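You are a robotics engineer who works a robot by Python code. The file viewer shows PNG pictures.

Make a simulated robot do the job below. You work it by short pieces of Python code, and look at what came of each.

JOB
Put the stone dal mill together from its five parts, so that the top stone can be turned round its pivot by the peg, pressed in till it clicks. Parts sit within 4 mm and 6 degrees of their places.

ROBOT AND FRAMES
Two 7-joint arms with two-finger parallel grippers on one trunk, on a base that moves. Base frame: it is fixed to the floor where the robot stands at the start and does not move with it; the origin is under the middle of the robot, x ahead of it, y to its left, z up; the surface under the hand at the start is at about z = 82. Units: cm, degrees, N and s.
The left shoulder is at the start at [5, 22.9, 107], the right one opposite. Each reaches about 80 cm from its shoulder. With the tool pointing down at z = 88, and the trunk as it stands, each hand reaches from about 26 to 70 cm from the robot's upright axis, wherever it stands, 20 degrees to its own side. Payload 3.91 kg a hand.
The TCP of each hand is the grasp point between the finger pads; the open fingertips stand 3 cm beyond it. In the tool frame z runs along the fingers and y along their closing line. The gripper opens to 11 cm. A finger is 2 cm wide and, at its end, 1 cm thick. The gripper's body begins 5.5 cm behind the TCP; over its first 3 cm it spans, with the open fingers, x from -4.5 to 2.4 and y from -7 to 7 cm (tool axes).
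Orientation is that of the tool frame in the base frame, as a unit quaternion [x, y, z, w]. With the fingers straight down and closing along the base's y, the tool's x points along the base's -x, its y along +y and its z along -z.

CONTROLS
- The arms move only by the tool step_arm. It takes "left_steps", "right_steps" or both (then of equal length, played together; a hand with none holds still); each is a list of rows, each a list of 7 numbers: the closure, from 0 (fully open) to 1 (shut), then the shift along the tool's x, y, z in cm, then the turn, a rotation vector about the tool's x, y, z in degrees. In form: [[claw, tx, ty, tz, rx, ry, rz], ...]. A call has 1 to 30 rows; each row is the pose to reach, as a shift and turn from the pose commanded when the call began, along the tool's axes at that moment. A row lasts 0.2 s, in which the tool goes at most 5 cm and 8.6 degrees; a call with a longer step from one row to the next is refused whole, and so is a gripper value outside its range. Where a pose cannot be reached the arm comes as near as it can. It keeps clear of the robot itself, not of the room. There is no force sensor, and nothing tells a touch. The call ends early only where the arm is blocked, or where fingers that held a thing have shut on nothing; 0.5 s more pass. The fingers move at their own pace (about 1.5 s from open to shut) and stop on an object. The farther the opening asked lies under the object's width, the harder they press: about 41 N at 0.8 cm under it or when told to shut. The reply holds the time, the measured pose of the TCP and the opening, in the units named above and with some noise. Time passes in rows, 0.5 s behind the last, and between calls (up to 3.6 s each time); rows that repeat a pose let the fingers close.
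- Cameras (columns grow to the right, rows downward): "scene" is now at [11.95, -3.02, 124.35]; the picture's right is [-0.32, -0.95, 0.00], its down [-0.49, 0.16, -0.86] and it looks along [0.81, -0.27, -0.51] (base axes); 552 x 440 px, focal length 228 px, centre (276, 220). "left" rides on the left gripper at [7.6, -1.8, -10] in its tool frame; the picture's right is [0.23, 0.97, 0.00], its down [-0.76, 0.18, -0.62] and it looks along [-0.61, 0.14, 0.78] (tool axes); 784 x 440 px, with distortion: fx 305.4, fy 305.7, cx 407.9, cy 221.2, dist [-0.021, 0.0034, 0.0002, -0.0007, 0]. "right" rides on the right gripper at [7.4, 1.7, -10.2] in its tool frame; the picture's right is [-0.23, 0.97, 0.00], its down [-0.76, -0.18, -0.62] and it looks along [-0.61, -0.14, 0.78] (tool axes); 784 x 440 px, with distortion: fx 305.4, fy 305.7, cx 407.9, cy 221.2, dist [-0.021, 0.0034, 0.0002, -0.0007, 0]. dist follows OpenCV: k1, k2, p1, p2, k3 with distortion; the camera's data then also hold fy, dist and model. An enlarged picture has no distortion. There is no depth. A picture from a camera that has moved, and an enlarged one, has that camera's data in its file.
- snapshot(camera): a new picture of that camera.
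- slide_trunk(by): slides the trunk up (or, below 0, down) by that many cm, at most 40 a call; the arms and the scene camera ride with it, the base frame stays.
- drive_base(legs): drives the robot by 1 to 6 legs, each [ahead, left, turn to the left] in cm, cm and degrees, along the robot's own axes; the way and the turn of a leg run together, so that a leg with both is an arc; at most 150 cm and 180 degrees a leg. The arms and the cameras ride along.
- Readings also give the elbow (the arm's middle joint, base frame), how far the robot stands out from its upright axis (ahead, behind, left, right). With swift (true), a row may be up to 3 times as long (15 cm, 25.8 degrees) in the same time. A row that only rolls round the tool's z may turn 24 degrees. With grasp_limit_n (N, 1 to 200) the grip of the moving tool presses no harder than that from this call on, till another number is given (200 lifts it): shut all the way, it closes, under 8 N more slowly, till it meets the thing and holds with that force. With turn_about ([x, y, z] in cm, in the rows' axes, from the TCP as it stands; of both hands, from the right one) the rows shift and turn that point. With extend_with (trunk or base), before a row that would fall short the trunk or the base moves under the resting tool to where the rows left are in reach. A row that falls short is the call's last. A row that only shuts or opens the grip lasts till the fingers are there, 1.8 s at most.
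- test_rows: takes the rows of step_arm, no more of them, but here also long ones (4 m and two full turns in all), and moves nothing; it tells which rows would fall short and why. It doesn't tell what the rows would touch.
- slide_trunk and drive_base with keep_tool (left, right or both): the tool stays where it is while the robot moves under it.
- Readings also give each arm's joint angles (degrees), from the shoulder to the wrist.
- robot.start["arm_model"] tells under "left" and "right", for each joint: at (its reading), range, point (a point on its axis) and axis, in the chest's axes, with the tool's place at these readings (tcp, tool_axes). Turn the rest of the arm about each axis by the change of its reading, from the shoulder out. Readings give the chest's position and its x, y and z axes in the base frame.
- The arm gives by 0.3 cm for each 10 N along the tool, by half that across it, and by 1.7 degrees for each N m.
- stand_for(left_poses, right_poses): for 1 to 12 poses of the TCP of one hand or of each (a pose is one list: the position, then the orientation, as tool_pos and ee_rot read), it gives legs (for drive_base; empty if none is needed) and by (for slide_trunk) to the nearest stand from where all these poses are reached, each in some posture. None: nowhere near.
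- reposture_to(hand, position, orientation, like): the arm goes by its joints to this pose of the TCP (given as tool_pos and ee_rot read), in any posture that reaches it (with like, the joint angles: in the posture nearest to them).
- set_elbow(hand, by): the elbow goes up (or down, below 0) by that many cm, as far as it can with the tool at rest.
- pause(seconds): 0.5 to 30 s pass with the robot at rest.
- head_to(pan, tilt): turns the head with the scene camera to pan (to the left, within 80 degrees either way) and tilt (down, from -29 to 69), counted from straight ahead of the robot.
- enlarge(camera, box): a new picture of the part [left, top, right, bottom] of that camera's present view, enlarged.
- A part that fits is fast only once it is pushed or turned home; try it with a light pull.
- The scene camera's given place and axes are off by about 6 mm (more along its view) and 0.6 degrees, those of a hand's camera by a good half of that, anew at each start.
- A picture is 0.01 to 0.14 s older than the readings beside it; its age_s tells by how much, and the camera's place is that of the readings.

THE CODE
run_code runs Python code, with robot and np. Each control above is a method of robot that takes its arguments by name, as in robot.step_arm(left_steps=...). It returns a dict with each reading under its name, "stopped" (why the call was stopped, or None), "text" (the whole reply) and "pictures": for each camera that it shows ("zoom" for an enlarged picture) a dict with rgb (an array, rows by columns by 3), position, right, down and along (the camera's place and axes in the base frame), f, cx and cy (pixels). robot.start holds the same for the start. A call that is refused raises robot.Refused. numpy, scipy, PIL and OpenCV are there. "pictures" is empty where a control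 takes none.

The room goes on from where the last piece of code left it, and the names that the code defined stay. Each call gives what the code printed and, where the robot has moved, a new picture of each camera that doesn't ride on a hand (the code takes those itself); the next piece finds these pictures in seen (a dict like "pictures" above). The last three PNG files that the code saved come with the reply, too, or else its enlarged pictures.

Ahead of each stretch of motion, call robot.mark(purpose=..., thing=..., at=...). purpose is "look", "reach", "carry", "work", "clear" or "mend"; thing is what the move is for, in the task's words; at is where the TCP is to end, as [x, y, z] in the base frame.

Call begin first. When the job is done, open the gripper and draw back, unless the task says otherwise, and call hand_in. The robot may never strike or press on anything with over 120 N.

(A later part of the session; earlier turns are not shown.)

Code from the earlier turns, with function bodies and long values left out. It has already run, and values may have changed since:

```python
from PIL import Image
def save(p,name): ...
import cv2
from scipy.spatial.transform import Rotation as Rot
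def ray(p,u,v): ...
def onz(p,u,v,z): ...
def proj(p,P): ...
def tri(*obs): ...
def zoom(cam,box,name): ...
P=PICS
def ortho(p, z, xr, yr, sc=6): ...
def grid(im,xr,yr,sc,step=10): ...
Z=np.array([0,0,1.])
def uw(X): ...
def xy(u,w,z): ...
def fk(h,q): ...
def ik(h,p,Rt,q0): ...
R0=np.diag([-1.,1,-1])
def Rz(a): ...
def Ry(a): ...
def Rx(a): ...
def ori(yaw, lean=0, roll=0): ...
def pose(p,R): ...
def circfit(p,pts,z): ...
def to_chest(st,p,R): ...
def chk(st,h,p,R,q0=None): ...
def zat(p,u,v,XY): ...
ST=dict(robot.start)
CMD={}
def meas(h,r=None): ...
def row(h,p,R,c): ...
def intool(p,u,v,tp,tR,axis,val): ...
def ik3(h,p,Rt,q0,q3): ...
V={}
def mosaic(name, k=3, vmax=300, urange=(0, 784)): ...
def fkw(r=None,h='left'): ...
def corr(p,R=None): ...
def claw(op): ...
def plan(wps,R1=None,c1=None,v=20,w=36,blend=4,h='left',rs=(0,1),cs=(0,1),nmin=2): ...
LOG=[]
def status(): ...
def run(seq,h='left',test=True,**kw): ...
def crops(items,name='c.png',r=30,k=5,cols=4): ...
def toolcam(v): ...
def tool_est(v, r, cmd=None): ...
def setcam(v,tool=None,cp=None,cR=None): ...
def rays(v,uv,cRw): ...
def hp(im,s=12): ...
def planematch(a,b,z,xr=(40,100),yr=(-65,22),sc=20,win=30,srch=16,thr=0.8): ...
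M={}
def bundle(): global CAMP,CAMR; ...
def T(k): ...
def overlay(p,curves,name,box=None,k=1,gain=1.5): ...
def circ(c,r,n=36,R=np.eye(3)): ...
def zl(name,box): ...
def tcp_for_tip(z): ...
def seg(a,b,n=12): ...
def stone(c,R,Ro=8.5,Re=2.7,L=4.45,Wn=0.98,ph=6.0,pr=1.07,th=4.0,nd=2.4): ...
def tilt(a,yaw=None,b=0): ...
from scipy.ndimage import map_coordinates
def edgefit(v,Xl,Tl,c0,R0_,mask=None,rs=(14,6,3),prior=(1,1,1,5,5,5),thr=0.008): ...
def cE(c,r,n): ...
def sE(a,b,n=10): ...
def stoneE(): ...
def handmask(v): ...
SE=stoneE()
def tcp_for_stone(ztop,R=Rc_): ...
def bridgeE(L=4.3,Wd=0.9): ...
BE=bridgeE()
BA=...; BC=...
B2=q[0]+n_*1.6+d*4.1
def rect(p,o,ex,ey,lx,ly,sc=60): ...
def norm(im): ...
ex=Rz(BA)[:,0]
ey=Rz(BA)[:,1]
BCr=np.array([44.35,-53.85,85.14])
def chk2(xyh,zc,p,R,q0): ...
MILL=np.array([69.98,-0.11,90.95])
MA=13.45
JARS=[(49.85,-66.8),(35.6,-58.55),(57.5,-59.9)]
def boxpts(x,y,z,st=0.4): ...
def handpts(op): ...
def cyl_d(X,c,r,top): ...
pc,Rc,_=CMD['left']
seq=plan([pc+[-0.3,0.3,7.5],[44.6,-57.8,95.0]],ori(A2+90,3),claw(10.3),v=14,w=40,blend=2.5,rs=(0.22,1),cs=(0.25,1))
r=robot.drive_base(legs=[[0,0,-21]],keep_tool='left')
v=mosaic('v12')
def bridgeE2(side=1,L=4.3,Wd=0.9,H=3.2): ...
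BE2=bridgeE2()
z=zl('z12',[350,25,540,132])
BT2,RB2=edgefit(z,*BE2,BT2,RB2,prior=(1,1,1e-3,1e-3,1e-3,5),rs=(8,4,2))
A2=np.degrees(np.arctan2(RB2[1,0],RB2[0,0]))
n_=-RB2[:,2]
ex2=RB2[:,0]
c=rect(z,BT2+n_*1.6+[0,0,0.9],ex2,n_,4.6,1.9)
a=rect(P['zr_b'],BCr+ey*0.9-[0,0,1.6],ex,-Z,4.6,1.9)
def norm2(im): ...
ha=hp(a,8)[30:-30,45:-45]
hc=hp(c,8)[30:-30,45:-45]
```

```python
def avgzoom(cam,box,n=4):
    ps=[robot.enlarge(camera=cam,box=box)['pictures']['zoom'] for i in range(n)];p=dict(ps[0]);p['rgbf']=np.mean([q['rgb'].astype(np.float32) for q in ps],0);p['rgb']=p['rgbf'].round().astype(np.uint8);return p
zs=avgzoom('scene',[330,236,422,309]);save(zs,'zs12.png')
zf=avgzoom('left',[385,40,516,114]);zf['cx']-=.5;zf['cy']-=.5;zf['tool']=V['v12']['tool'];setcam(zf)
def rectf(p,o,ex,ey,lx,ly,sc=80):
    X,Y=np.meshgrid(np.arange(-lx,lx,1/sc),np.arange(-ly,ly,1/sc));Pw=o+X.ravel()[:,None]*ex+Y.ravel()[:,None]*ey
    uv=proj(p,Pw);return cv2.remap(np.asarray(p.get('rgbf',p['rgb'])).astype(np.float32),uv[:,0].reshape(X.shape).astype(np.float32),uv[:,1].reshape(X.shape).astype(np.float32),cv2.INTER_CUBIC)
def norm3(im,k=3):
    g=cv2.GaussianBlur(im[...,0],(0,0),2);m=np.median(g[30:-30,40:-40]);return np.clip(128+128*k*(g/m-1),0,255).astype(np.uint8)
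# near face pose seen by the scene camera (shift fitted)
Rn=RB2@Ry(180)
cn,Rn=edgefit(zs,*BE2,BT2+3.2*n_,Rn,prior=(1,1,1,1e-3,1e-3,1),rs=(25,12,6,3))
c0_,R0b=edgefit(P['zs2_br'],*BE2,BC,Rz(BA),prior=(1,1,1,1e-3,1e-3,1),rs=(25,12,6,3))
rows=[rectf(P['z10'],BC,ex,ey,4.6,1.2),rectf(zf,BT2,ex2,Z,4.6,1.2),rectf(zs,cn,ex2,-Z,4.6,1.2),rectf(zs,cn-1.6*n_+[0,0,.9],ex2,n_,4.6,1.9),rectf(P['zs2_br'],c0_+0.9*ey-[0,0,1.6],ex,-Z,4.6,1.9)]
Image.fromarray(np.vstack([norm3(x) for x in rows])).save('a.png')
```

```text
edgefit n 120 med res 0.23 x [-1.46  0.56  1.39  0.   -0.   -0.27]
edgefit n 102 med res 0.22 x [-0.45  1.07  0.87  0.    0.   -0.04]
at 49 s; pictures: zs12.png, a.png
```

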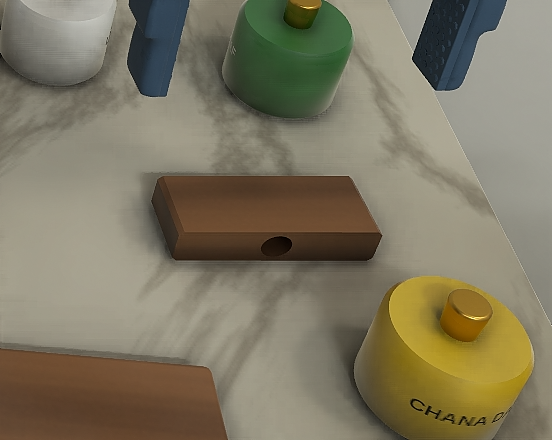

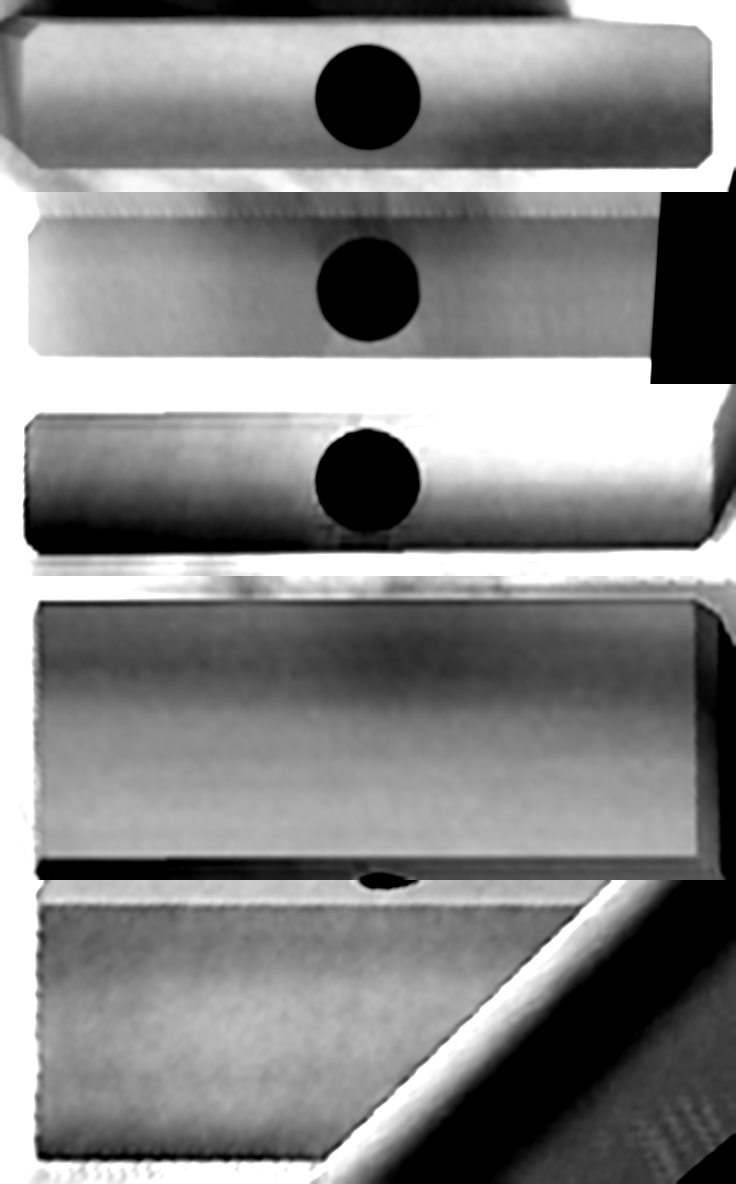

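```python
def lin(im): 
    l=(np.clip(im,0,255)/255)**2.2; return l[...,0]-l[...,2]*1.25
out=[]
for nm,im in [('former top (-y..+y)',rows[0]),('far (upper..lower)',rows[1][::-1]),('near (upper..lower)',rows[2])]:
    g=lin(im);print(nm)
    for x0,x1 in [(-3.8,-2.6),(-2.4,-1.2),(1.2,2.2),(2.3,3.3)]:
        pr=g[32:160,int((x0+4.6)*80):int((x1+4.6)*80)].mean(1).reshape(16,8).mean(1);print('  ',x0,pr/pr[:4].mean())
    g=cv2.GaussianBlur(g,(0,0),2);g=g/np.maximum(g[34:50].mean(0),1e-4)[None];out.append(np.clip((g-0.3)/0.9*255,0,255).astype(np.uint8))
Image.fromarray(np.vstack(out)).save('a.png')
print(rows[1][90:110,150:200].mean((0,1)),rows[2][60:80,150:200].mean((0,1)),rows[0][60:80,150:200].mean((0,1)))
```

```text
former top (-y..+y)
   -3.8 [1.01 1.01 1.   0.98 0.95 0.92 0.86 0.79 0.71 0.65 0.62 0.59 0.57 0.54 0.53 0.54]
   -2.4 [1.   1.02 1.01 0.97 0.94 0.9  0.84 0.77 0.69 0.62 0.59 0.57 0.55 0.52 0.51 0.52]
   1.2 [1.02 1.02 1.   0.95 0.91 0.86 0.79 0.71 0.61 0.53 0.49 0.46 0.43 0.4  0.39 0.4 ]
   2.3 [1.03 1.03 0.99 0.94 0.87 0.81 0.73 0.66 0.59 0.52 0.49 0.46 0.44 0.43 0.42 0.44]
far (upper..lower)
   -3.8 [0.99 1.   1.   1.01 1.01 1.02 1.02 1.03 1.03 1.04 1.02 0.98 0.93 0.9  0.85 0.81]
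   -2.4 [0.99 0.99 1.01 1.02 1.   1.01 1.   0.99 1.   0.99 0.96 0.92 0.86 0.81 0.77 0.73]
   1.2 [0.98 0.99 1.02 1.02 1.01 1.   0.97 0.97 0.96 0.93 0.88 0.83 0.77 0.72 0.69 0.67]
   2.3 [0.99 1.   1.01 1.01 1.   1.   0.98 0.97 0.97 0.94 0.89 0.84 0.79 0.76 0.73 0.72]
near (upper..lower)
   -3.8 [0.96 0.99 1.05 1.01 0.95 0.92 0.87 0.8  0.71 0.63 0.56 0.5  0.45 0.39 0.34 0.28]
   -2.4 [1.   0.99 1.03 0.98 0.93 0.87 0.83 0.77 0.67 0.6  0.52 0.47 0.42 0.37 0.33 0.3 ]
   1.2 [1.03 0.99 1.02 0.96 0.92 0.88 0.83 0.77 0.66 0.57 0.5  0.46 0.41 0.36 0.33 0.31]
   2.3 [1.02 1.   1.02 0.97 0.92 0.87 0.81 0.74 0.65 0.55 0.47 0.43 0.39 0.36 0.33 0.3 ]
[52.21 41.12 30.42] [64.33 45.91 29.36] [81.51 53.83 35.05]
at 49 s; pictures: a.png
```

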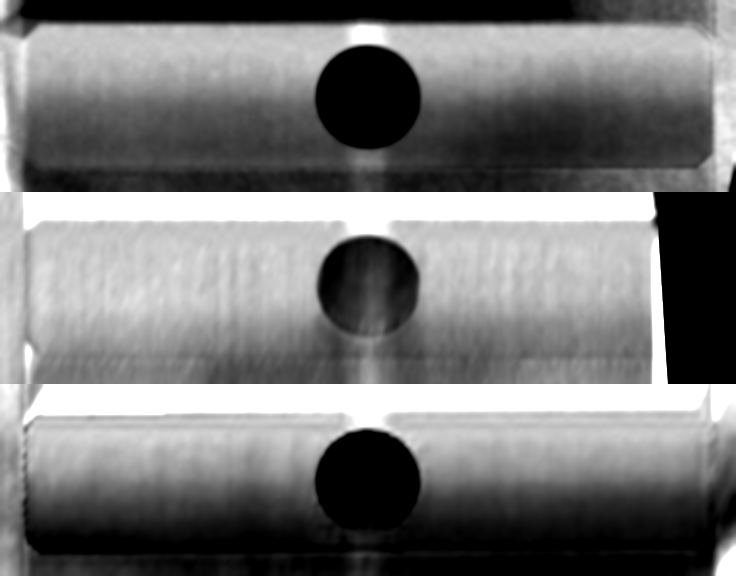

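```python
sh=cn-(BT2+3.2*n_)
for nm,(u,v_) in dict(green=(290,116),white=(58,85)).items():
    X=onz(zs,u,v_,81.95+sh[2]); hs=np.linspace(1.7,0.15,16)
    uv=proj(zs,X+hs[:,None]*Z); g=(cv2.blur(zs['rgbf'],(9,1))[...,1]/255)**2.2
    pr=map_coordinates(g,[uv[:,1],uv[:,0]],order=1);print(nm,pr/pr[:4].mean())
g=lin(rows[4]);pr=g[24:280,100:250].mean(1).reshape(32,8).mean(1);print('former side top..bottom',pr/pr.max())
g=lin(rows[3]);pr=g[24:280,100:250].mean(1).reshape(32,8).mean(1);print('upper far..near',pr/pr.max())
NT=BT2+3.2*n_
for lean in [15,18,22,25]:
    Rp=ori(A2-90,lean);s_,c_=np.sin(np.radians(lean)),np.cos(np.radians(lean))
    tcp=np.r_[NT[:2],82.1+s_]-n_*(1.5-c_)-Rp@[0,0,3]
    print(lean,tcp,{k:round(min(min(cyl_d(tcp+X@Rp.T,j,2.9,86.3),cyl_d(tcp+X@Rp.T,j,0.8,87.7)) for j in JARS),1) for k,X in handpts(10.3).items()},chk2((12.17,-8.56,-78.4),113,tcp,Rp,[85,37,-80,77,-92,95,-91]))
```

```text
green [0.98 1.04 1.   0.98 0.91 0.87 0.85 0.83 0.81 0.78 0.77 0.74 0.7  0.69 0.66 0.6 ]
white [1.09 1.04 0.98 0.9  0.82 0.8  0.74 0.7  0.66 0.64 0.58 0.53 0.49 0.44 0.36 0.3 ]
former side top..bottom [0.72 0.72 0.74 0.73 0.73 0.74 0.76 0.78 0.81 0.86 0.91 0.94 0.96 0.97 1.   1.   0.99 0.99 0.97 0.96 0.93 0.9  0.89 0.9  0.9  0.86 0.82 0.75 0.68 0.61 0.55
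 0.36]
upper far..near [0.49 0.63 0.6  0.59 0.57 0.55 0.54 0.52 0.52 0.55 0.58 0.61 0.65 0.7  0.75 0.78 0.8  0.81 0.82 0.82 0.85 0.87 0.88 0.9  0.93 0.95 0.97 0.99 0.99 0.98 1.
 1.  ]
15 [ 42.95 -58.56  85.26] {'fing': np.float64(2.3), 'body': np.float64(2.7), 'cube': np.float64(6.6), 'cam': np.float64(4.0)} (array([  79.,   33.,  -90.,   83., -114.,   85.,  -80.]), np.float64(0.0), array([ 55.91, -31.75, 107.64]))
18 [ 42.83 -58.49  85.26] {'fing': np.float64(2.0), 'body': np.float64(2.4), 'cube': np.float64(6.4), 'cam': np.float64(3.7)} (array([  79.,   33.,  -91.,   85., -117.,   86.,  -77.]), np.float64(0.0), array([ 55.79, -31.85, 107.65]))
22 [ 42.68 -58.4   85.26] {'fing': np.float64(1.7), 'body': np.float64(1.9), 'cube': np.float64(6.0), 'cam': np.float64(3.4)} (array([  79.,   32.,  -92.,   87., -120.,   87.,  -74.]), np.float64(0.0), array([ 55.58, -32.03, 107.64]))
25 [ 42.58 -58.34  85.24] {'fing': np.float64(1.5), 'body': np.float64(1.5), 'cube': np.float64(5.8), 'cam': np.float64(3.1)} (array([  79.,   32.,  -93.,   88., -123.,   88.,  -72.]), np.float64(0.0), array([ 55.38, -32.2 , 107.6 ]))
at 49 s; pictures: none, as the robot has not moved
```

```python
CMD['left'][0],CMD['left'][1]=V['v12']['tool']
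LEAN=22;Rp=ori(A2-90,LEAN);s_,c_=np.sin(np.radians(LEAN)),np.cos(np.radians(LEAN))
GB2=np.r_[NT[:2],82.12+s_]-n_*(1.55-c_)-Rp@[0,0,3]
robot.mark(purpose='mend',thing='wooden bridge (tipped on its side): grip its ends',at=list(GB2))
p0,Ra,c0=CMD['left']; y0=np.degrees(np.arctan2(-Ra[1,0],-Ra[0,0]));print(y0)
wts=np.r_[0.35,0.75,np.ones(20),0.75,0.35];k=np.cumsum(wts)/wts.sum()
mid=GB2+[0,0,6.3]
seq=[(p0+(mid-p0)*np.array([t,t,t*t]),Rz(A2-90)@Ry(-(-3+(LEAN+3)*t))@Rz((y0-(A2-90))*(1-t))@R0,c0) for t in k]
print(max(np.degrees(Rot.from_matrix(a[1].T@b[1]).magnitude()) for a,b in zip([CMD['left']]+seq,seq)))
seq+=[(GB2+[0,0,dz],Rp,c0) for dz in [5.2,3.8,2.4,1.2,0.4,0]]
r=run(seq)
v=mosaic('v13');tool_est(v,ST);setcam(v)
for b in ['v10','v11','v12']:
    M[(b,'v13','table')]=m=planematch(b,'v13',81.95,xr=(25,80),yr=(-75,-25));print(len(m))
bundle()
RN=RB2@Ry(180)
c13,R13=edgefit(v,*BE2,NT,RN,handmask(v),prior=(1,1,.2,.3,.3,5),rs=(16,8,4,2));print(c13,NT)
p_,R_=v['tool'];print('in tool',R_.T@(c13-p_),R_.T@R13)
overlay(v,[c13+BE2[0]@R13.T],'v13.png',k=0.6,gain=1.3)
zoom('scene',[320,215,440,311],'zs13')
```

```text
151.39477536038444
8.262455434750683
left hand would fall short: row 24, 25, 26, 27, 28, 29, 30 (row 24: joint 5, 6, 7 at its end (1 is at the shoulder); short by 0.1 cm and 73.0 degrees; another posture of the arm reaches the last pose; with extend_with the robot looks for a place from which the rows are in reach)
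Traceback (most recent call last):
  File "code53", line 11, in <module>
    r=run(seq)
  File "code23", line 31, in run
    if 'fall short' in t and 'would fall short:' in t: print(t); raise RuntimeError('short')
                                                                 ^^^^^^^^^^^^^^^^^^^^^^^^^^^
RuntimeError: short
at 49 s; pictures: scene
```

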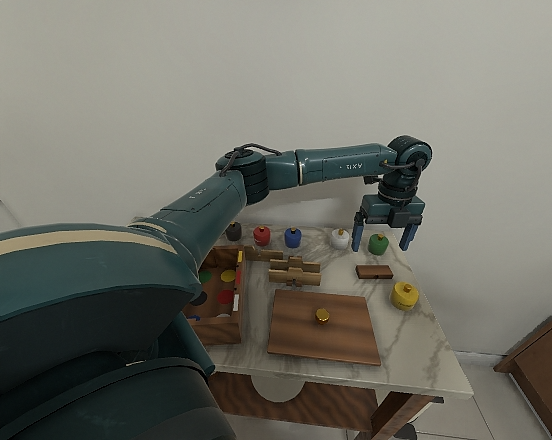

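```python
def mkrows(part,h='left'):
    rows=[row(h,*x) for x in part];prev=np.zeros(3)
    for r_ in rows:
        a=np.array(r_[4:]);n=np.linalg.norm(a)
        if n>90:
            b=a*(n-360)/n
            if np.linalg.norm(b-prev)<np.linalg.norm(a-prev): a=b
        r_[4:]=map(float,a);prev=a
    return rows
def run(seq,h='left',test=True,**kw):
    for i in range(0,len(seq),30):
        part=seq[i:i+30]; rows=mkrows(part,h)
        if test:
            t=robot.test_rows(**{h+'_steps':rows})['text']
            if 'would fall short:' in t: print(t); raise RuntimeError('short')
        r=robot.step_arm(**{h+'_steps':rows},**kw); ST.update(r); CMD[h]=[np.array(part[-1][0]),part[-1][1],part[-1][2]]
        LOG.append((CMD[h],{k:x for k,x in r.items() if k!='pictures'}))
        if r['stopped']: print(r['text']); raise RuntimeError('stopped')
    status(); return r
r=run(seq)
v=mosaic('v13');tool_est(v,ST);setcam(v)
for b in ['v10','v11','v12']:
    M[(b,'v13','table')]=m=planematch(b,'v13',81.95,xr=(25,80),yr=(-75,-25));print(len(m))
bundle()
RN=RB2@Ry(180)
c13,R13=edgefit(v,*BE2,NT,RN,handmask(v),prior=(1,1,.2,.3,.3,5),rs=(16,8,4,2));print(c13,NT)
p_,R_=v['tool'];print('in tool',R_.T@(c13-p_),R_.T@R13)
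overlay(v,[c13+BE2[0]@R13.T],'v13.png',k=0.6,gain=1.3)
zoom('scene',[320,215,440,311],'zs13')
```

```text
t 55.7 cmd [ 42.73 -58.43  85.28] meas-cmd [-0.03  0.13  0.1 ] fk-cmd [ 0.11  0.05 -0.03] rot err(base) [0.25 0.08 0.02] open 10.3 q [85.6, 31.7, -102.0, 86.5, -114.2, 81.8, -72.0] stopped None
tool est [ 42.7  -58.3   85.38] [ 42.84 -58.38  85.24] [ 42.87 -58.46  85.26]
2
0
4
cost 211.9293957226598 cam [-0.76  0.42 -0.08 -0.28  0.1   0.29  0.08] sd [0.02 0.02 0.04 0.04 0.06 0.05 0.01] planes {'table': np.float64(81.94768449683674), 'base': np.float64(86.95726686001348)} [0.05 0.05]
  v1 [ 0.03 -0.03 -0.01 -0.01  0.02 -0.04]
  v2 [-0.01 -0.   -0.05  0.01  0.03 -0.01]
  v3 [ 0.02  0.01 -0.04  0.02 -0.04 -0.04]
  v4 [-0.03  0.   -0.02 -0.02  0.07  0.03]
  v5 [-0.03 -0.02  0.    0.05 -0.04  0.1 ]
  v6 [ 0.03 -0.    0.01  0.01 -0.   -0.04]
  v7 [ 0.  0.  0.  0. -0. -0.]
  v8 [-0.01  0.03  0.01  0.01  0.01 -0.  ]
  v9 [-0. -0. -0. -0. -0. -0.]
  v10 [ 0.03  0.01 -0.02 -0.02 -0.01 -0.03]
  v11 [ 0.03  0.06  0.16  0.05 -0.06  0.03]
  v12 [ 0.01 -0.   -0.05 -0.03 -0.01 -0.03]
  v13 [-0.08 -0.04  0.    0.01 -0.   -0.01]
edgefit n 120 med res 0.02 x [-0.03 -0.01  0.03 -0.09 -0.09 -0.03]
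[ 43.13 -58.7   82.89] [ 43.16 -58.68  82.86]
in tool [ 0.44 -0.04  2.41] [[ 0.   -0.37  0.93]
 [-1.    0.01  0.  ]
 [-0.01 -0.93 -0.37]]
at 56 s; pictures: scene, v13.png, zs13.png
```

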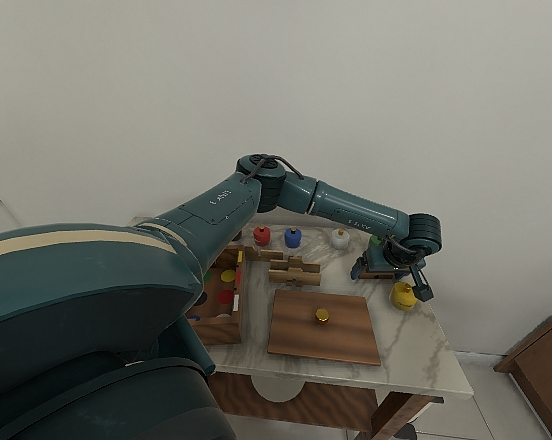

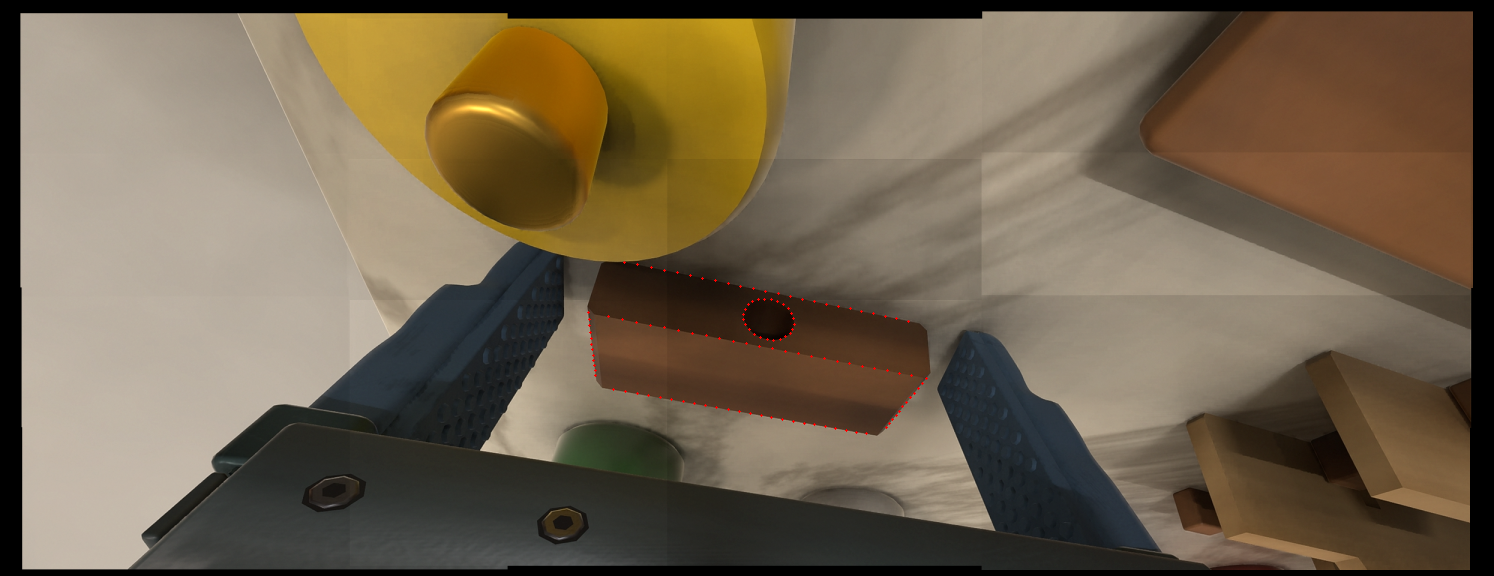

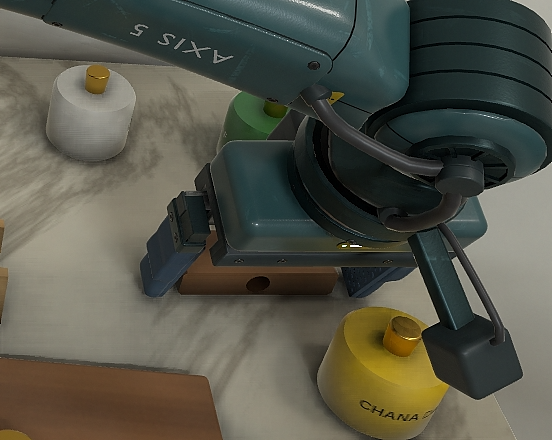

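```python
pc,Rc,_=CMD['left']
r=run([(pc,Rc,1.0)],grasp_limit_n=7)
v=mosaic('v14');tool_est(v,ST);v['tool0']=v['tool']=V['v13']['tool'];setcam(v)
c14,R14=edgefit(v,*BE2,c13,R13,handmask(v),prior=(1,1,1,5,5,5),rs=(16,8,4,2))
p_,R_=v['tool'];B_p=R_.T@(c14-p_);B_R=R_.T@R14;print('in tool',B_p,B_R)
overlay(v,[c14+BE2[0]@R14.T],'v14.png',(600,250,1900,900),k=1,gain=1.3)
```

```text
t 57.8 cmd [ 42.73 -58.43  85.28] meas-cmd [-0.01  0.13  0.05] fk-cmd [0.07 0.03 0.05] rot err(base) [0.25 0.08 0.02] open 8.55 q [85.7, 31.7, -102.0, 86.6, -114.2, 81.8, -72.0] stopped None
tool est [ 42.72 -58.3   85.33] [ 42.8  -58.4   85.33] [ 42.79 -58.39  85.39]
edgefit n 116 med res 0.12 x [ 0.03  0.03 -0.06  0.01  0.03 -0.03]
in tool [ 0.46 -0.    2.47] [[ 0.   -0.37  0.93]
 [-1.    0.01  0.  ]
 [-0.01 -0.93 -0.37]]
at 58 s; pictures: scene, v14.png
```

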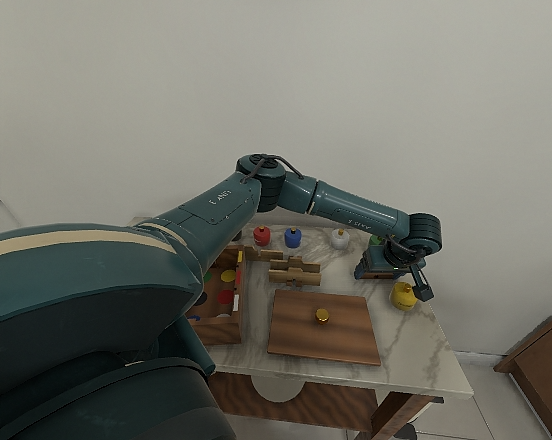

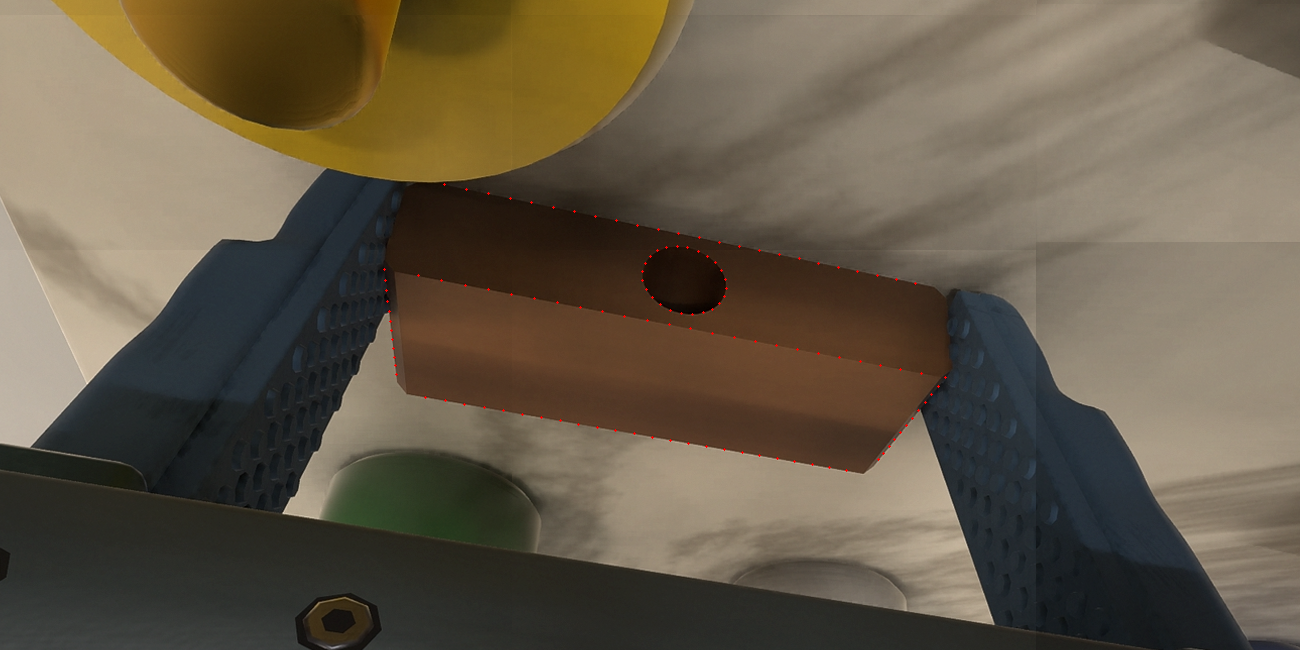

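```python
robot.mark(purpose='carry',thing='wooden bridge into the notch, over the pin',at=[69.4,2.6,93.5])
pc,Rc,_=CMD['left']
r=run(plan([pc+[0,0,13.5]],ori(A2-90,10),v=14,rs=(0.25,1)),grasp_limit_n=14)
assert 8.2<ST['left_opening']<8.7
r=robot.drive_base(legs=[[0,0,35.5]]);ST.update(r);print(r['text'])
CMD['left'][0],CMD['left'][1]=meas('left')
v=mosaic('v15');tool_est(v,ST);setcam(v)
for b in ['v1','v2','v3']:
    M[(b,'v15','table')]=m=planematch(b,'v15',81.95);print(len(m))
bundle()
p_,R_=v['tool']
c15,R15=edgefit(v,*BE2,p_+R_@B_p,R_@B_R,handmask(v),prior=(1,1,1,5,5,5),rs=(16,8,4,2))
overlay(v,[c15+BE2[0]@R15.T],'v15.png',k=0.6,gain=1.3)
```

```text
t 59.7 cmd [ 42.73 -58.43  98.78] meas-cmd [ 0.04 -0.03 -0.05] fk-cmd [ 0.15 -0.04 -0.  ] rot err(base) [-0.02  0.03  0.07] open 8.53 q [96.2, 34.4, -91.3, 82.9, -95.0, 93.9, -83.9] stopped None
t: 61.9
left_tool_pos: [66.14, -31.01, 98.76]
left_ee_rot: [-0.047, 0.995, 0.004, 0.086]
left_opening: 8.53
left_joint angles: [96.2, 34.4, -91.3, 83.0, -95.1, 93.9, -83.9]
left_elbow: [61.62, -1.38, 115.97]
right_tool_pos: [3.08, -64.72, 111.97]
right_ee_rot: [0.363, 0.932, -0.001, -0.001]
right_opening: 11.02
right_joint angles: [101.5, -9.3, 67.0, 105.1, 71.5, 110.3, 78.5]
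right_elbow: [24.64, -46.62, 119.99]
trunk travel left (down, up): [-35.0, 15.3]
robot x, y, heading: [12.03, -8.81, -42.7]
stands out: [60.1, 29.5, 45.1, 54.5]
chest position: [12.16, -8.58, 113.02]
chest axes: [[0.736, -0.677, 0.0], [0.677, 0.736, 0.0002], [-0.0001, -0.0001, 1.0]]
head pan, tilt: [48.0, 35.1]
tool est [ 66.14 -31.01  98.76] [ 66.23 -31.1   98.79] [ 66.17 -31.28  98.65]
27
12
5
cost 235.2423622541124 cam [-0.76  0.42 -0.08 -0.29  0.09  0.3   0.08] sd [0.02 0.02 0.04 0.04 0.06 0.05 0.01] planes {'table': np.float64(81.9490299674199), 'base': np.float64(86.95836872809365)} [0.04 0.05]
  v1 [ 0.03 -0.03 -0.01 -0.01  0.02 -0.04]
  v2 [-0.01 -0.01 -0.05  0.01  0.03 -0.01]
  v3 [ 0.02  0.01 -0.04  0.02 -0.04 -0.04]
  v4 [-0.02 -0.   -0.02 -0.02  0.07  0.03]
  v5 [-0.03 -0.03  0.    0.05 -0.04  0.09]
  v6 [ 0.04 -0.    0.01  0.01 -0.   -0.04]
  v7 [-0.  0. -0.  0.  0.  0.]
  v8 [-0.01  0.03  0.01  0.01  0.   -0.  ]
  v9 [ 0. -0.  0.  0.  0.  0.]
  v10 [ 0.03  0.01 -0.02 -0.02 -0.01 -0.03]
  v11 [ 0.03  0.05  0.16  0.05 -0.06  0.03]
  v12 [ 0.01 -0.   -0.05 -0.03 -0.01 -0.03]
  v13 [-0.07 -0.05  0.    0.01 -0.   -0.01]
  v14 [ 0.  0.  0.  0. -0.  0.]
  v15 [-0.01  0.02 -0.    0.01 -0.    0.01]
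edgefit n 101 med res 0.25 x [ 0.01  0.   -0.02 -0.28 -0.12 -0.18]
at 62 s; pictures: scene, v15.png
```

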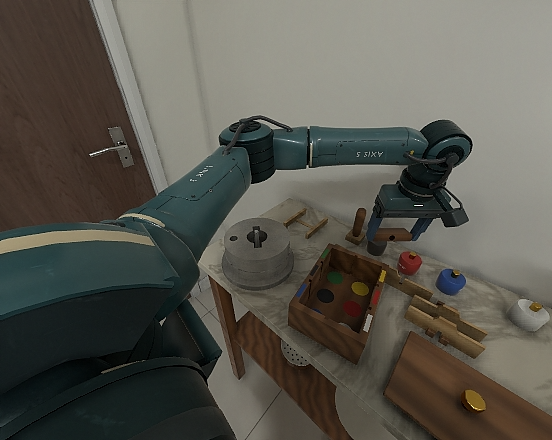

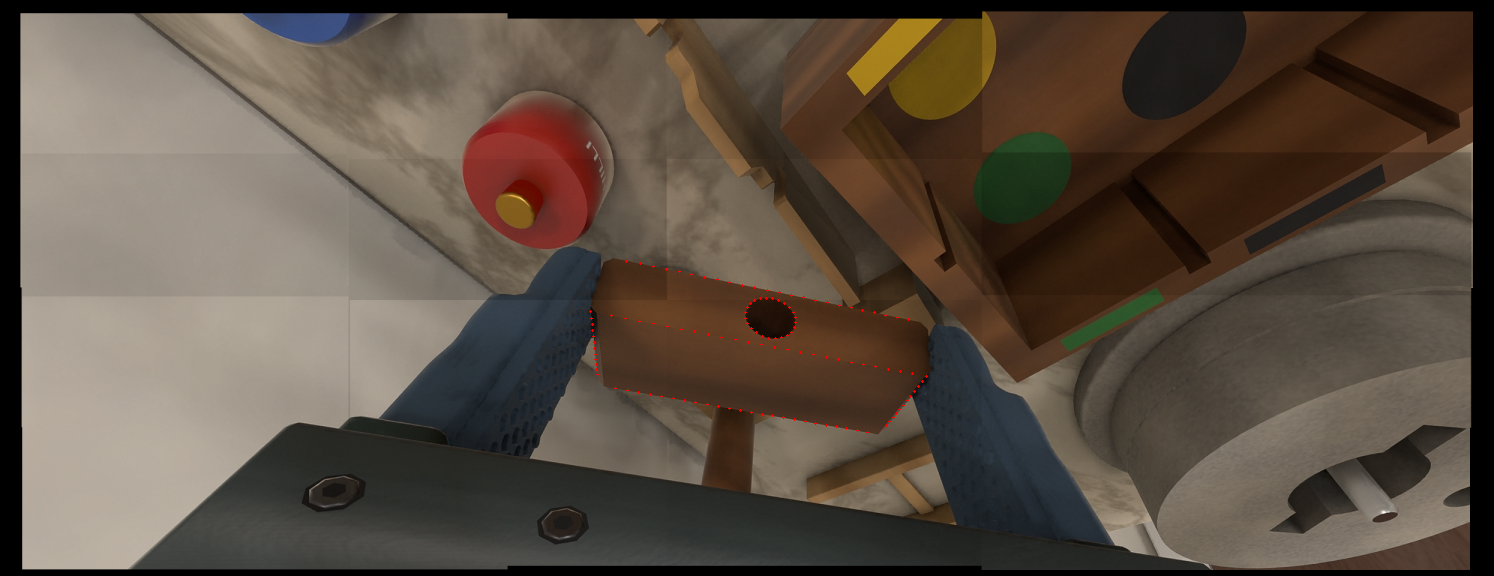

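```python
B_p=R_.T@(c15-p_)
CMD['left'][0],CMD['left'][1]=V['v15']['tool']
p0,Ra,c0=CMD['left']; y0=np.degrees(np.arctan2(Ra[1,1],Ra[0,1]))-90;l0_=10;print(y0)
wts=np.r_[0.3,0.6,0.85,np.ones(13),0.85,0.65,0.45,0.25];k=np.cumsum(wts)/wts.sum()
b0=p0+Ra@B_p;b1=np.r_[MILL[:2],97.95]
seq=[];q=np.array(ST['left_joint angles'])
for t in k:
    R=ori(y0+(MA+90-y0)*t,l0_+(-68-l0_)*t);b=b0+(b1-b0)*t+[0,0,3.0*np.sin(np.pi*t)]
    seq.append((b-R@B_p,R,1.0));q,e,el=chk2((12.16,-8.58,-42.6),113,seq[-1][0],R,q)
    if len(seq)%4==0: print(q,e,el)
print(max(np.degrees(Rot.from_matrix(a[1].T@b[1]).magnitude()) for a,b in zip([CMD['left']]+seq,seq)),Rot.from_matrix(R@B_R).as_euler('ZYX',degrees=True))
r=run(seq);print(ST['left_elbow'])
v=mosaic('v16');tool_est(v,ST);setcam(v)
for b in ['v1','v2','v3','v4']:
    M[(b,'v16','table')]=m=planematch(b,'v16',81.95);print(len(m))
bundle()
p_,R_=v['tool']
c16,R16=edgefit(v,*BE2,p_+R_@B_p,R_@B_R,handmask(v),prior=(1,1,1,5,5,5),rs=(16,8,4,2));print(c16,Rot.from_matrix(R16).as_euler('ZYX',degrees=True))
overlay(v,[c16+BE2[0]@R16.T]+stone(MILL,Rz(MA),L=4.38)[:1]+[circ(MILL+[0,0,1.78],0.45)],'v16.png',k=0.6,gain=1.3)
zoom('scene',[180,170,320,282],'zs16')
```

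```text
5.415872059509809
[ 96.  44. -87.  84. -84.  97. -76.] 0.0 [ 62.28   3.68 115.52]
[ 93.  63. -82.  89. -70.  92. -64.] 0.0 [ 61.09  13.76 114.09]
[ 88.  86. -82.  99. -56.  75. -60.] 0.0 [ 55.19  24.8  113.13]
[ 87. 109. -94. 108. -38.  52. -70.] 0.0 [ 45.55  32.51 113.23]
[  95.  120. -106.  111.  -28.   41.  -81.] 0.0 [ 40.01  34.67 111.24]
7.389842137040054 [13.75 -0.15  0.34]
t 67.0 cmd [69.4   2.3  98.47] meas-cmd [-0.03 -0.05 -0.03] fk-cmd [ 0.17 -0.06  0.04] rot err(base) [-0.18  0.07 -0.09] open 8.53 q [89.6, 119.0, -103.7, 111.1, -23.5, 40.3, -84.4] stopped None
[40.39, 34.35, 112.76]
tool est [69.37  2.25 98.44] [69.57  2.24 98.51] [69.36  2.17 98.48]
17
16
3
14
cost 263.4827292815531 cam [-0.75  0.42 -0.09 -0.29  0.09  0.3   0.08] sd [0.02 0.01 0.03 0.04 0.05 0.05 0.01] planes {'table': np.float64(81.9735017348829), 'base': np.float64(86.9808423632079)} [0.04 0.04]
  v1 [ 0.03 -0.05 -0.02 -0.01  0.01 -0.02]
  v2 [-0.02 -0.02 -0.05  0.02  0.03  0.  ]
  v3 [ 0.01 -0.01 -0.03  0.03 -0.03 -0.03]
  v4 [-0.03 -0.01 -0.01 -0.02  0.06 -0.01]
  v5 [-0.03 -0.03  0.01  0.04 -0.04  0.06]
  v6 [ 0.02 -0.    0.01  0.01  0.   -0.03]
  v7 [-0. -0. -0.  0. -0.  0.]
  v8 [-0.    0.03  0.01  0.01  0.   -0.  ]
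  v9 [-0. -0.  0. -0. -0.  0.]
  v10 [ 0.03  0.02 -0.02 -0.02 -0.01 -0.03]
  v11 [ 0.04  0.06  0.16  0.05 -0.07  0.04]
  v12 [ 0.    0.   -0.05 -0.02 -0.01 -0.02]
  v13 [-0.06 -0.05  0.01  0.01 -0.   -0.01]
  v14 [ 0. -0.  0.  0. -0. -0.]
  v15 [-0.01  0.02 -0.    0.   -0.    0.02]
  v16 [ 0.03  0.06 -0.04  0.01 -0.02  0.01]
edgefit n 113 med res 0.23 x [ 0.    0.02  0.02  0.01 -0.12  0.09]
[70.03 -0.12 97.95] [13.76 -0.18  0.23]
at 67 s; pictures: scene, v16.png, zs16.png
```

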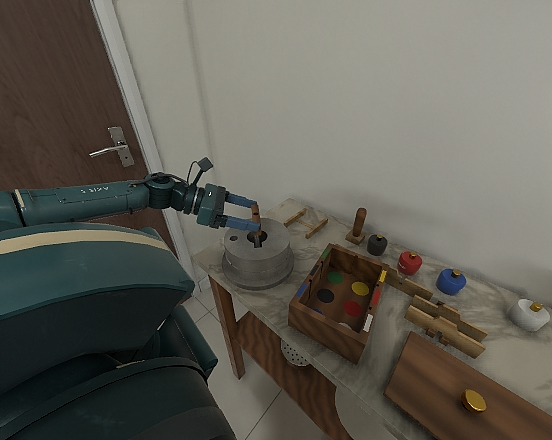

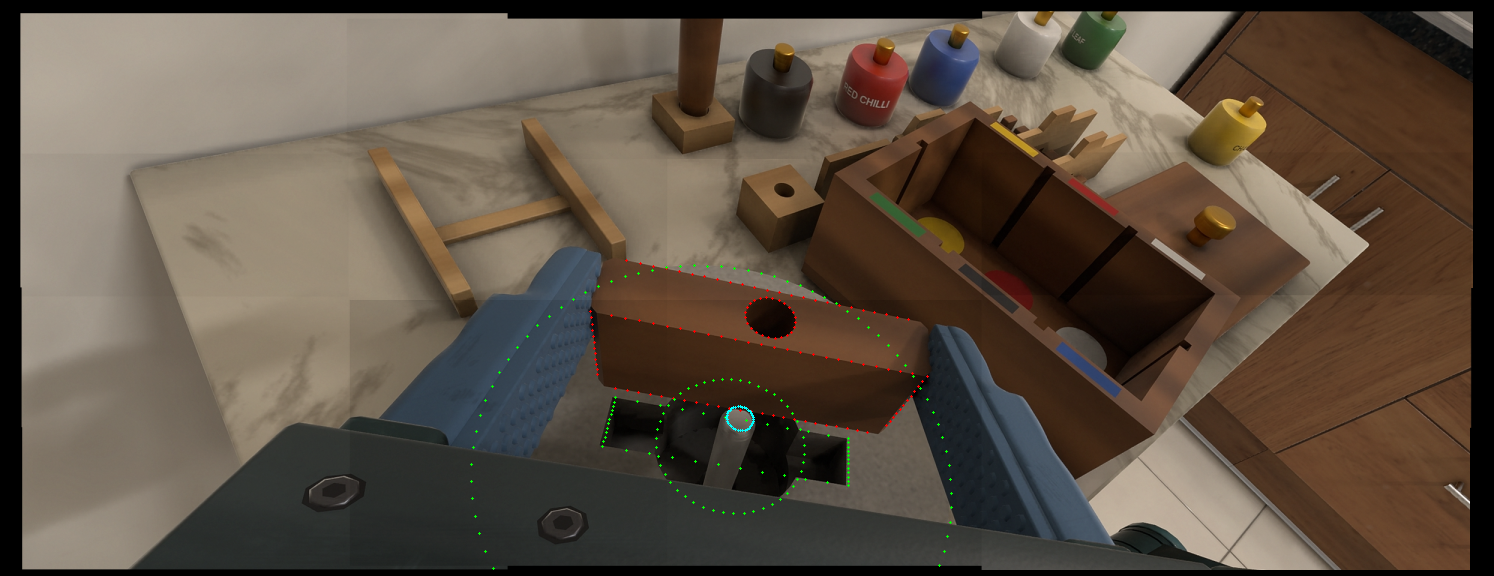

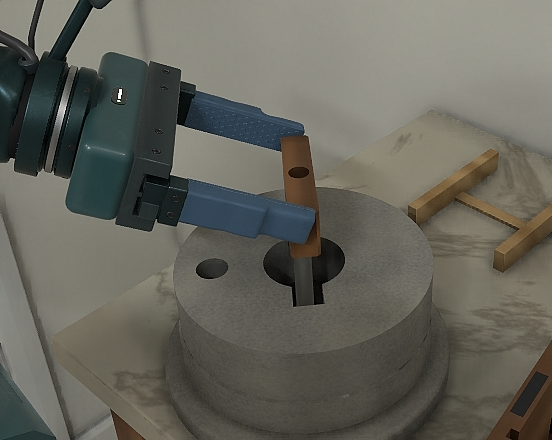

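```python
z=zl('z16',[290,120,520,280]);
def notchE(L=4.375,Wn=0.965):
    parts=[]
    for sg in (1,-1): parts+=[sE((sg*L,-Wn,0),(sg*L,Wn,0)),sE((sg*L,Wn,0),(sg*2.55,Wn,0)),sE((sg*L,-Wn,0),(sg*2.55,-Wn,0))]
    return np.vstack([p[0] for p in parts]),np.vstack([p[1] for p in parts])
NE=notchE()
for zt in [90.98]:
    cN,RN_=edgefit(z,*NE,np.r_[MILL[:2],zt],Rz(MA),prior=(1,1,1e-3,1e-3,1e-3,5),rs=(8,4,2));print('notch',cN,Rot.from_matrix(RN_).as_euler('ZYX',degrees=True))
    cP,_=edgefit(z,*cE([0,0,0],0.45,36),np.r_[MILL[:2],zt+1.78],np.eye(3),prior=(1,1,1e-3,1e-3,1e-3,1e-3),rs=(4,3,2));print('pin',cP)
cB,RB=edgefit(z,*BE2,c16,R16,None,prior=(1,1,1,5,5,5),rs=(4,2));print('bridge',cB,cB-3.2*RB[:,2],Rot.from_matrix(RB).as_euler('ZYX',degrees=True))
overlay(z,[cB+BE2[0]@RB.T,cN+NE[0]@RN_.T,circ(cP,0.45)],'a.png',k=2,gain=1.6)
zs=avgzoom('scene',[212,190,304,263],2);zs['cx']-=.5;zs['cy']-=.5
cS,RS=edgefit(zs,*SE,cN,RN_,prior=(2,2,2,.5,.5,1),rs=(30,20,12,6,3));
ov=lambda X: cS+(X-cN)@(RS@RN_.T).T
overlay(zs,[ov(cB+BE2[0]@RB.T),cS+SE[0]@RS.T,ov(cB+(BE[0]-[0,0,3.2])@RB.T)],'b.png',k=2,gain=1.6)
```

```text
edgefit n 60 med res 0.26 x [ 0.09  0.03  0.   -0.    0.   -0.04]
notch [70.07 -0.08 90.98] [13.41  0.   -0.  ]
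edgefit n 36 med res 0.33 x [ 0.02  0.12  0.   -0.    0.    0.  ]
pin [70.    0.01 92.76]
edgefit n 116 med res 0.26 x [ 0.   -0.01 -0.01  0.06 -0.03  0.07]
bridge [70.04 -0.13 97.94] [70.04 -0.11 94.74] [13.83 -0.23  0.29]
edgefit n 279 med res 0.21 x [-1.32 -0.44  1.24 -0.12 -0.41 -0.53]
at 67 s; pictures: z16.png, a.png, b.png
```

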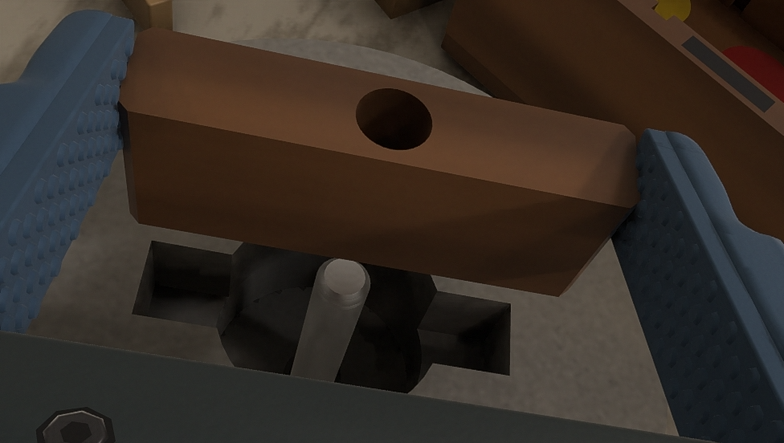

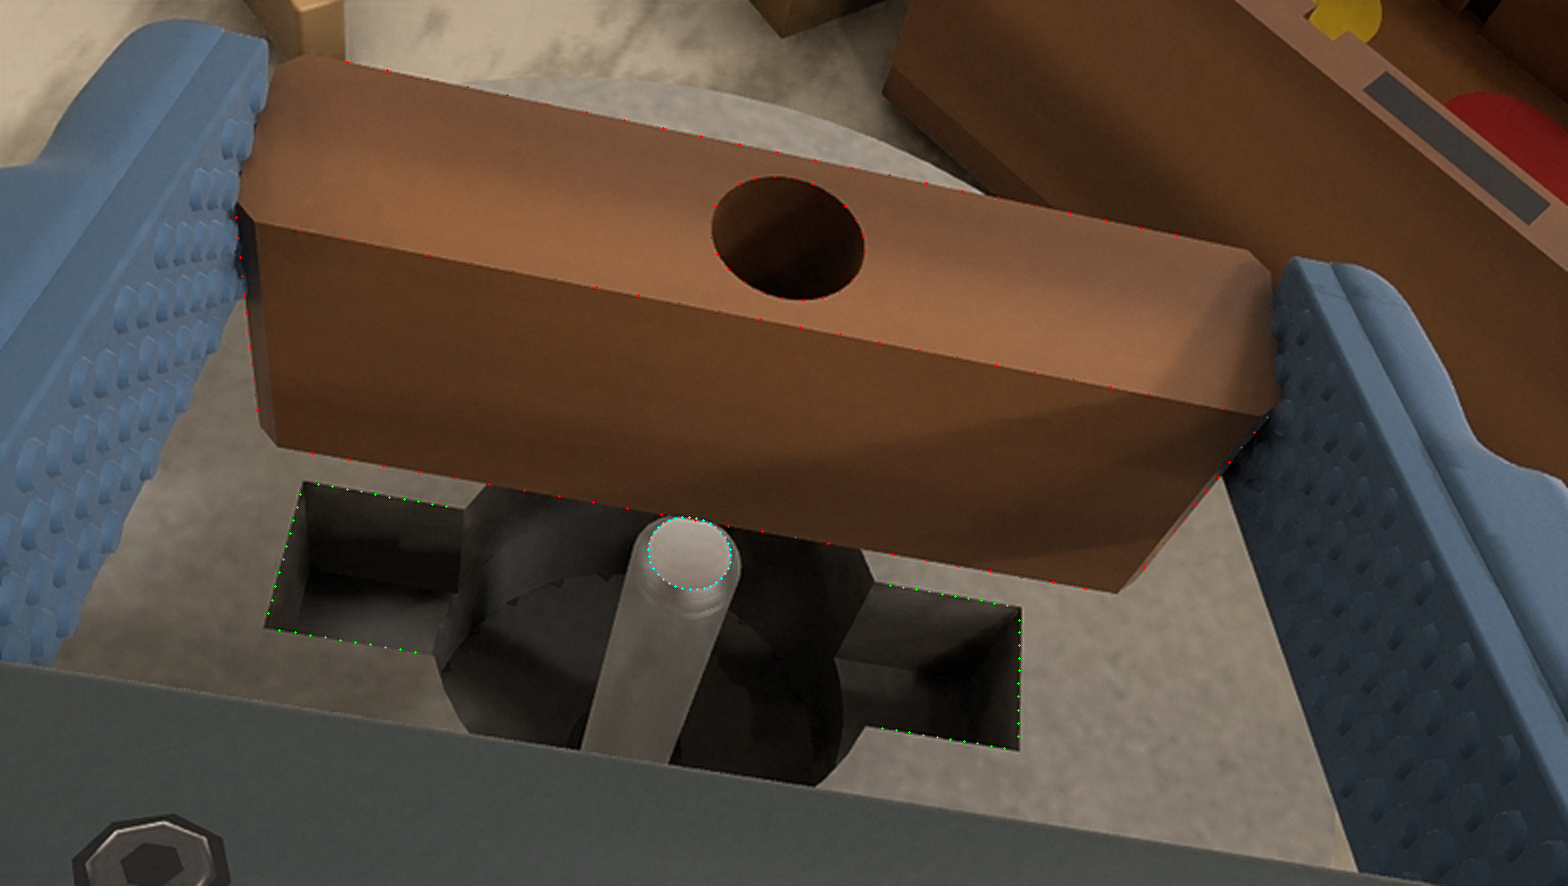

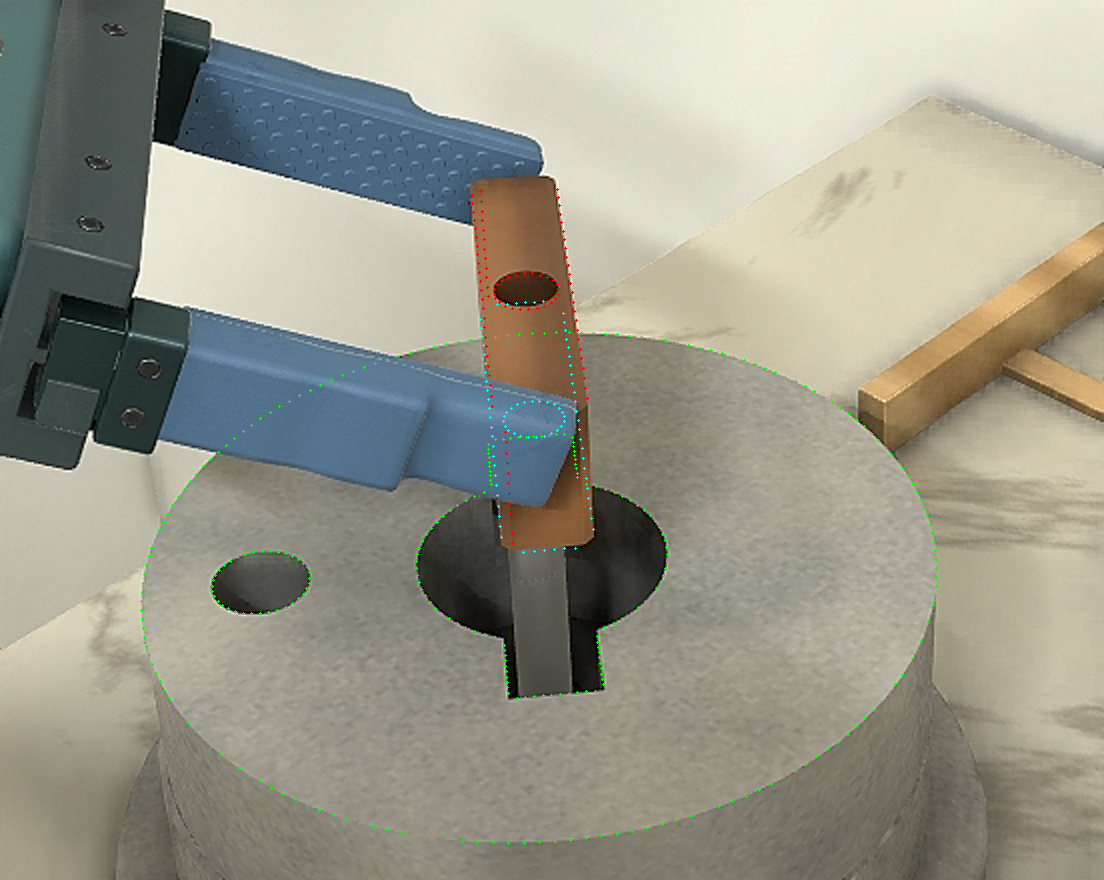

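```python
def move_obj(c_now,R_now,c_tgt,R_tgt,tool):
    pc,Rc,_=CMD['left'];dR=R_tgt@R_now.T
    return pc+(np.array(c_tgt)+dR@(tool[0]-c_now)-tool[0]),dR@Rc
a,Ra=move_obj(cB,RB,[70.04,-0.06,96.6],Rz(13.42),V['v16']['tool'])
b,_=move_obj(cB,RB,[70.06,-0.08,94.45],Rz(13.42),V['v16']['tool'])
r=run(plan([a,b],Ra,v=2.8,blend=0.3,rs=(0,0.3)))
v=mosaic('v17');tool_est(v,ST);setcam(v)
for b_ in ['v2','v4','v16']:
    M[(b_,'v17','table')]=m=planematch(b_,'v17',81.97);print(len(m))
import io,contextlib
def qb():
    f=io.StringIO()
    with contextlib.redirect_stdout(f): bundle()
    L=f.getvalue().splitlines();print(L[0]);print(L[-1])
qb()
p_,R_=v['tool'];p16,Rt16=V['v16']['tool']
z=zl('z17',[290,120,520,280]);
cB,RB=edgefit(z,*BE2,p_+R_@B_p,R_@B_R,None,prior=(1,1,1,5,5,5),rs=(5,3,2));print('bridge',cB,cB-3.2*RB[:,2],Rot.from_matrix(RB).as_euler('ZYX',degrees=True))
k=(NE[0][:,1]>0.5)
cN2,RN2=edgefit(z,NE[0][k],NE[1][k],cN,RN_,prior=(1,1,1e-3,1e-3,1e-3,5),rs=(5,3,2));print('notch',cN2,Rot.from_matrix(RN2).as_euler('ZYX',degrees=True))
overlay(z,[cB+BE2[0]@RB.T,cN2+NE[0]@RN2.T],'a.png',k=2,gain=1.6)
zoom('scene',[212,200,304,273],'zs17')
```

```text
t 69.2 cmd [69.45  2.35 94.97] meas-cmd [-0.03 -0.07 -0.01] fk-cmd [ 0.07 -0.04  0.03] rot err(base) [-0.02 -0.14  0.25] open 8.53 q [93.2, 117.7, -112.4, 108.9, -20.5, 39.1, -92.0] stopped None
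tool est [69.42  2.28 94.96] [69.52  2.31 95.  ] [69.39  2.13 95.04]
18
8
129
cost 338.54175409455826 cam [-0.75  0.41 -0.1  -0.3   0.1   0.3   0.08] sd [0.02 0.01 0.03 0.04 0.04 0.04 0.01] planes {'table': np.float64(81.98339614520093), 'base': np.float64(86.99092908459657)} [0.04 0.04]
  v17 [ 0.    0.05 -0.04 -0.05 -0.03 -0.08]
edgefit n 116 med res 0.27 x [ 0.    0.    0.01  0.18 -0.6   0.49]
bridge [70.01 -0.12 94.47] [70.05 -0.12 91.27] [13.94 -0.67 -0.06]
edgefit n 24 med res 0.0 x [ 0.   -0.02  0.    0.    0.   -0.02]
notch [70.08 -0.1  90.98] [13.4  0.  -0. ]
at 69 s; pictures: scene, z17.png, a.png, zs17.png
```

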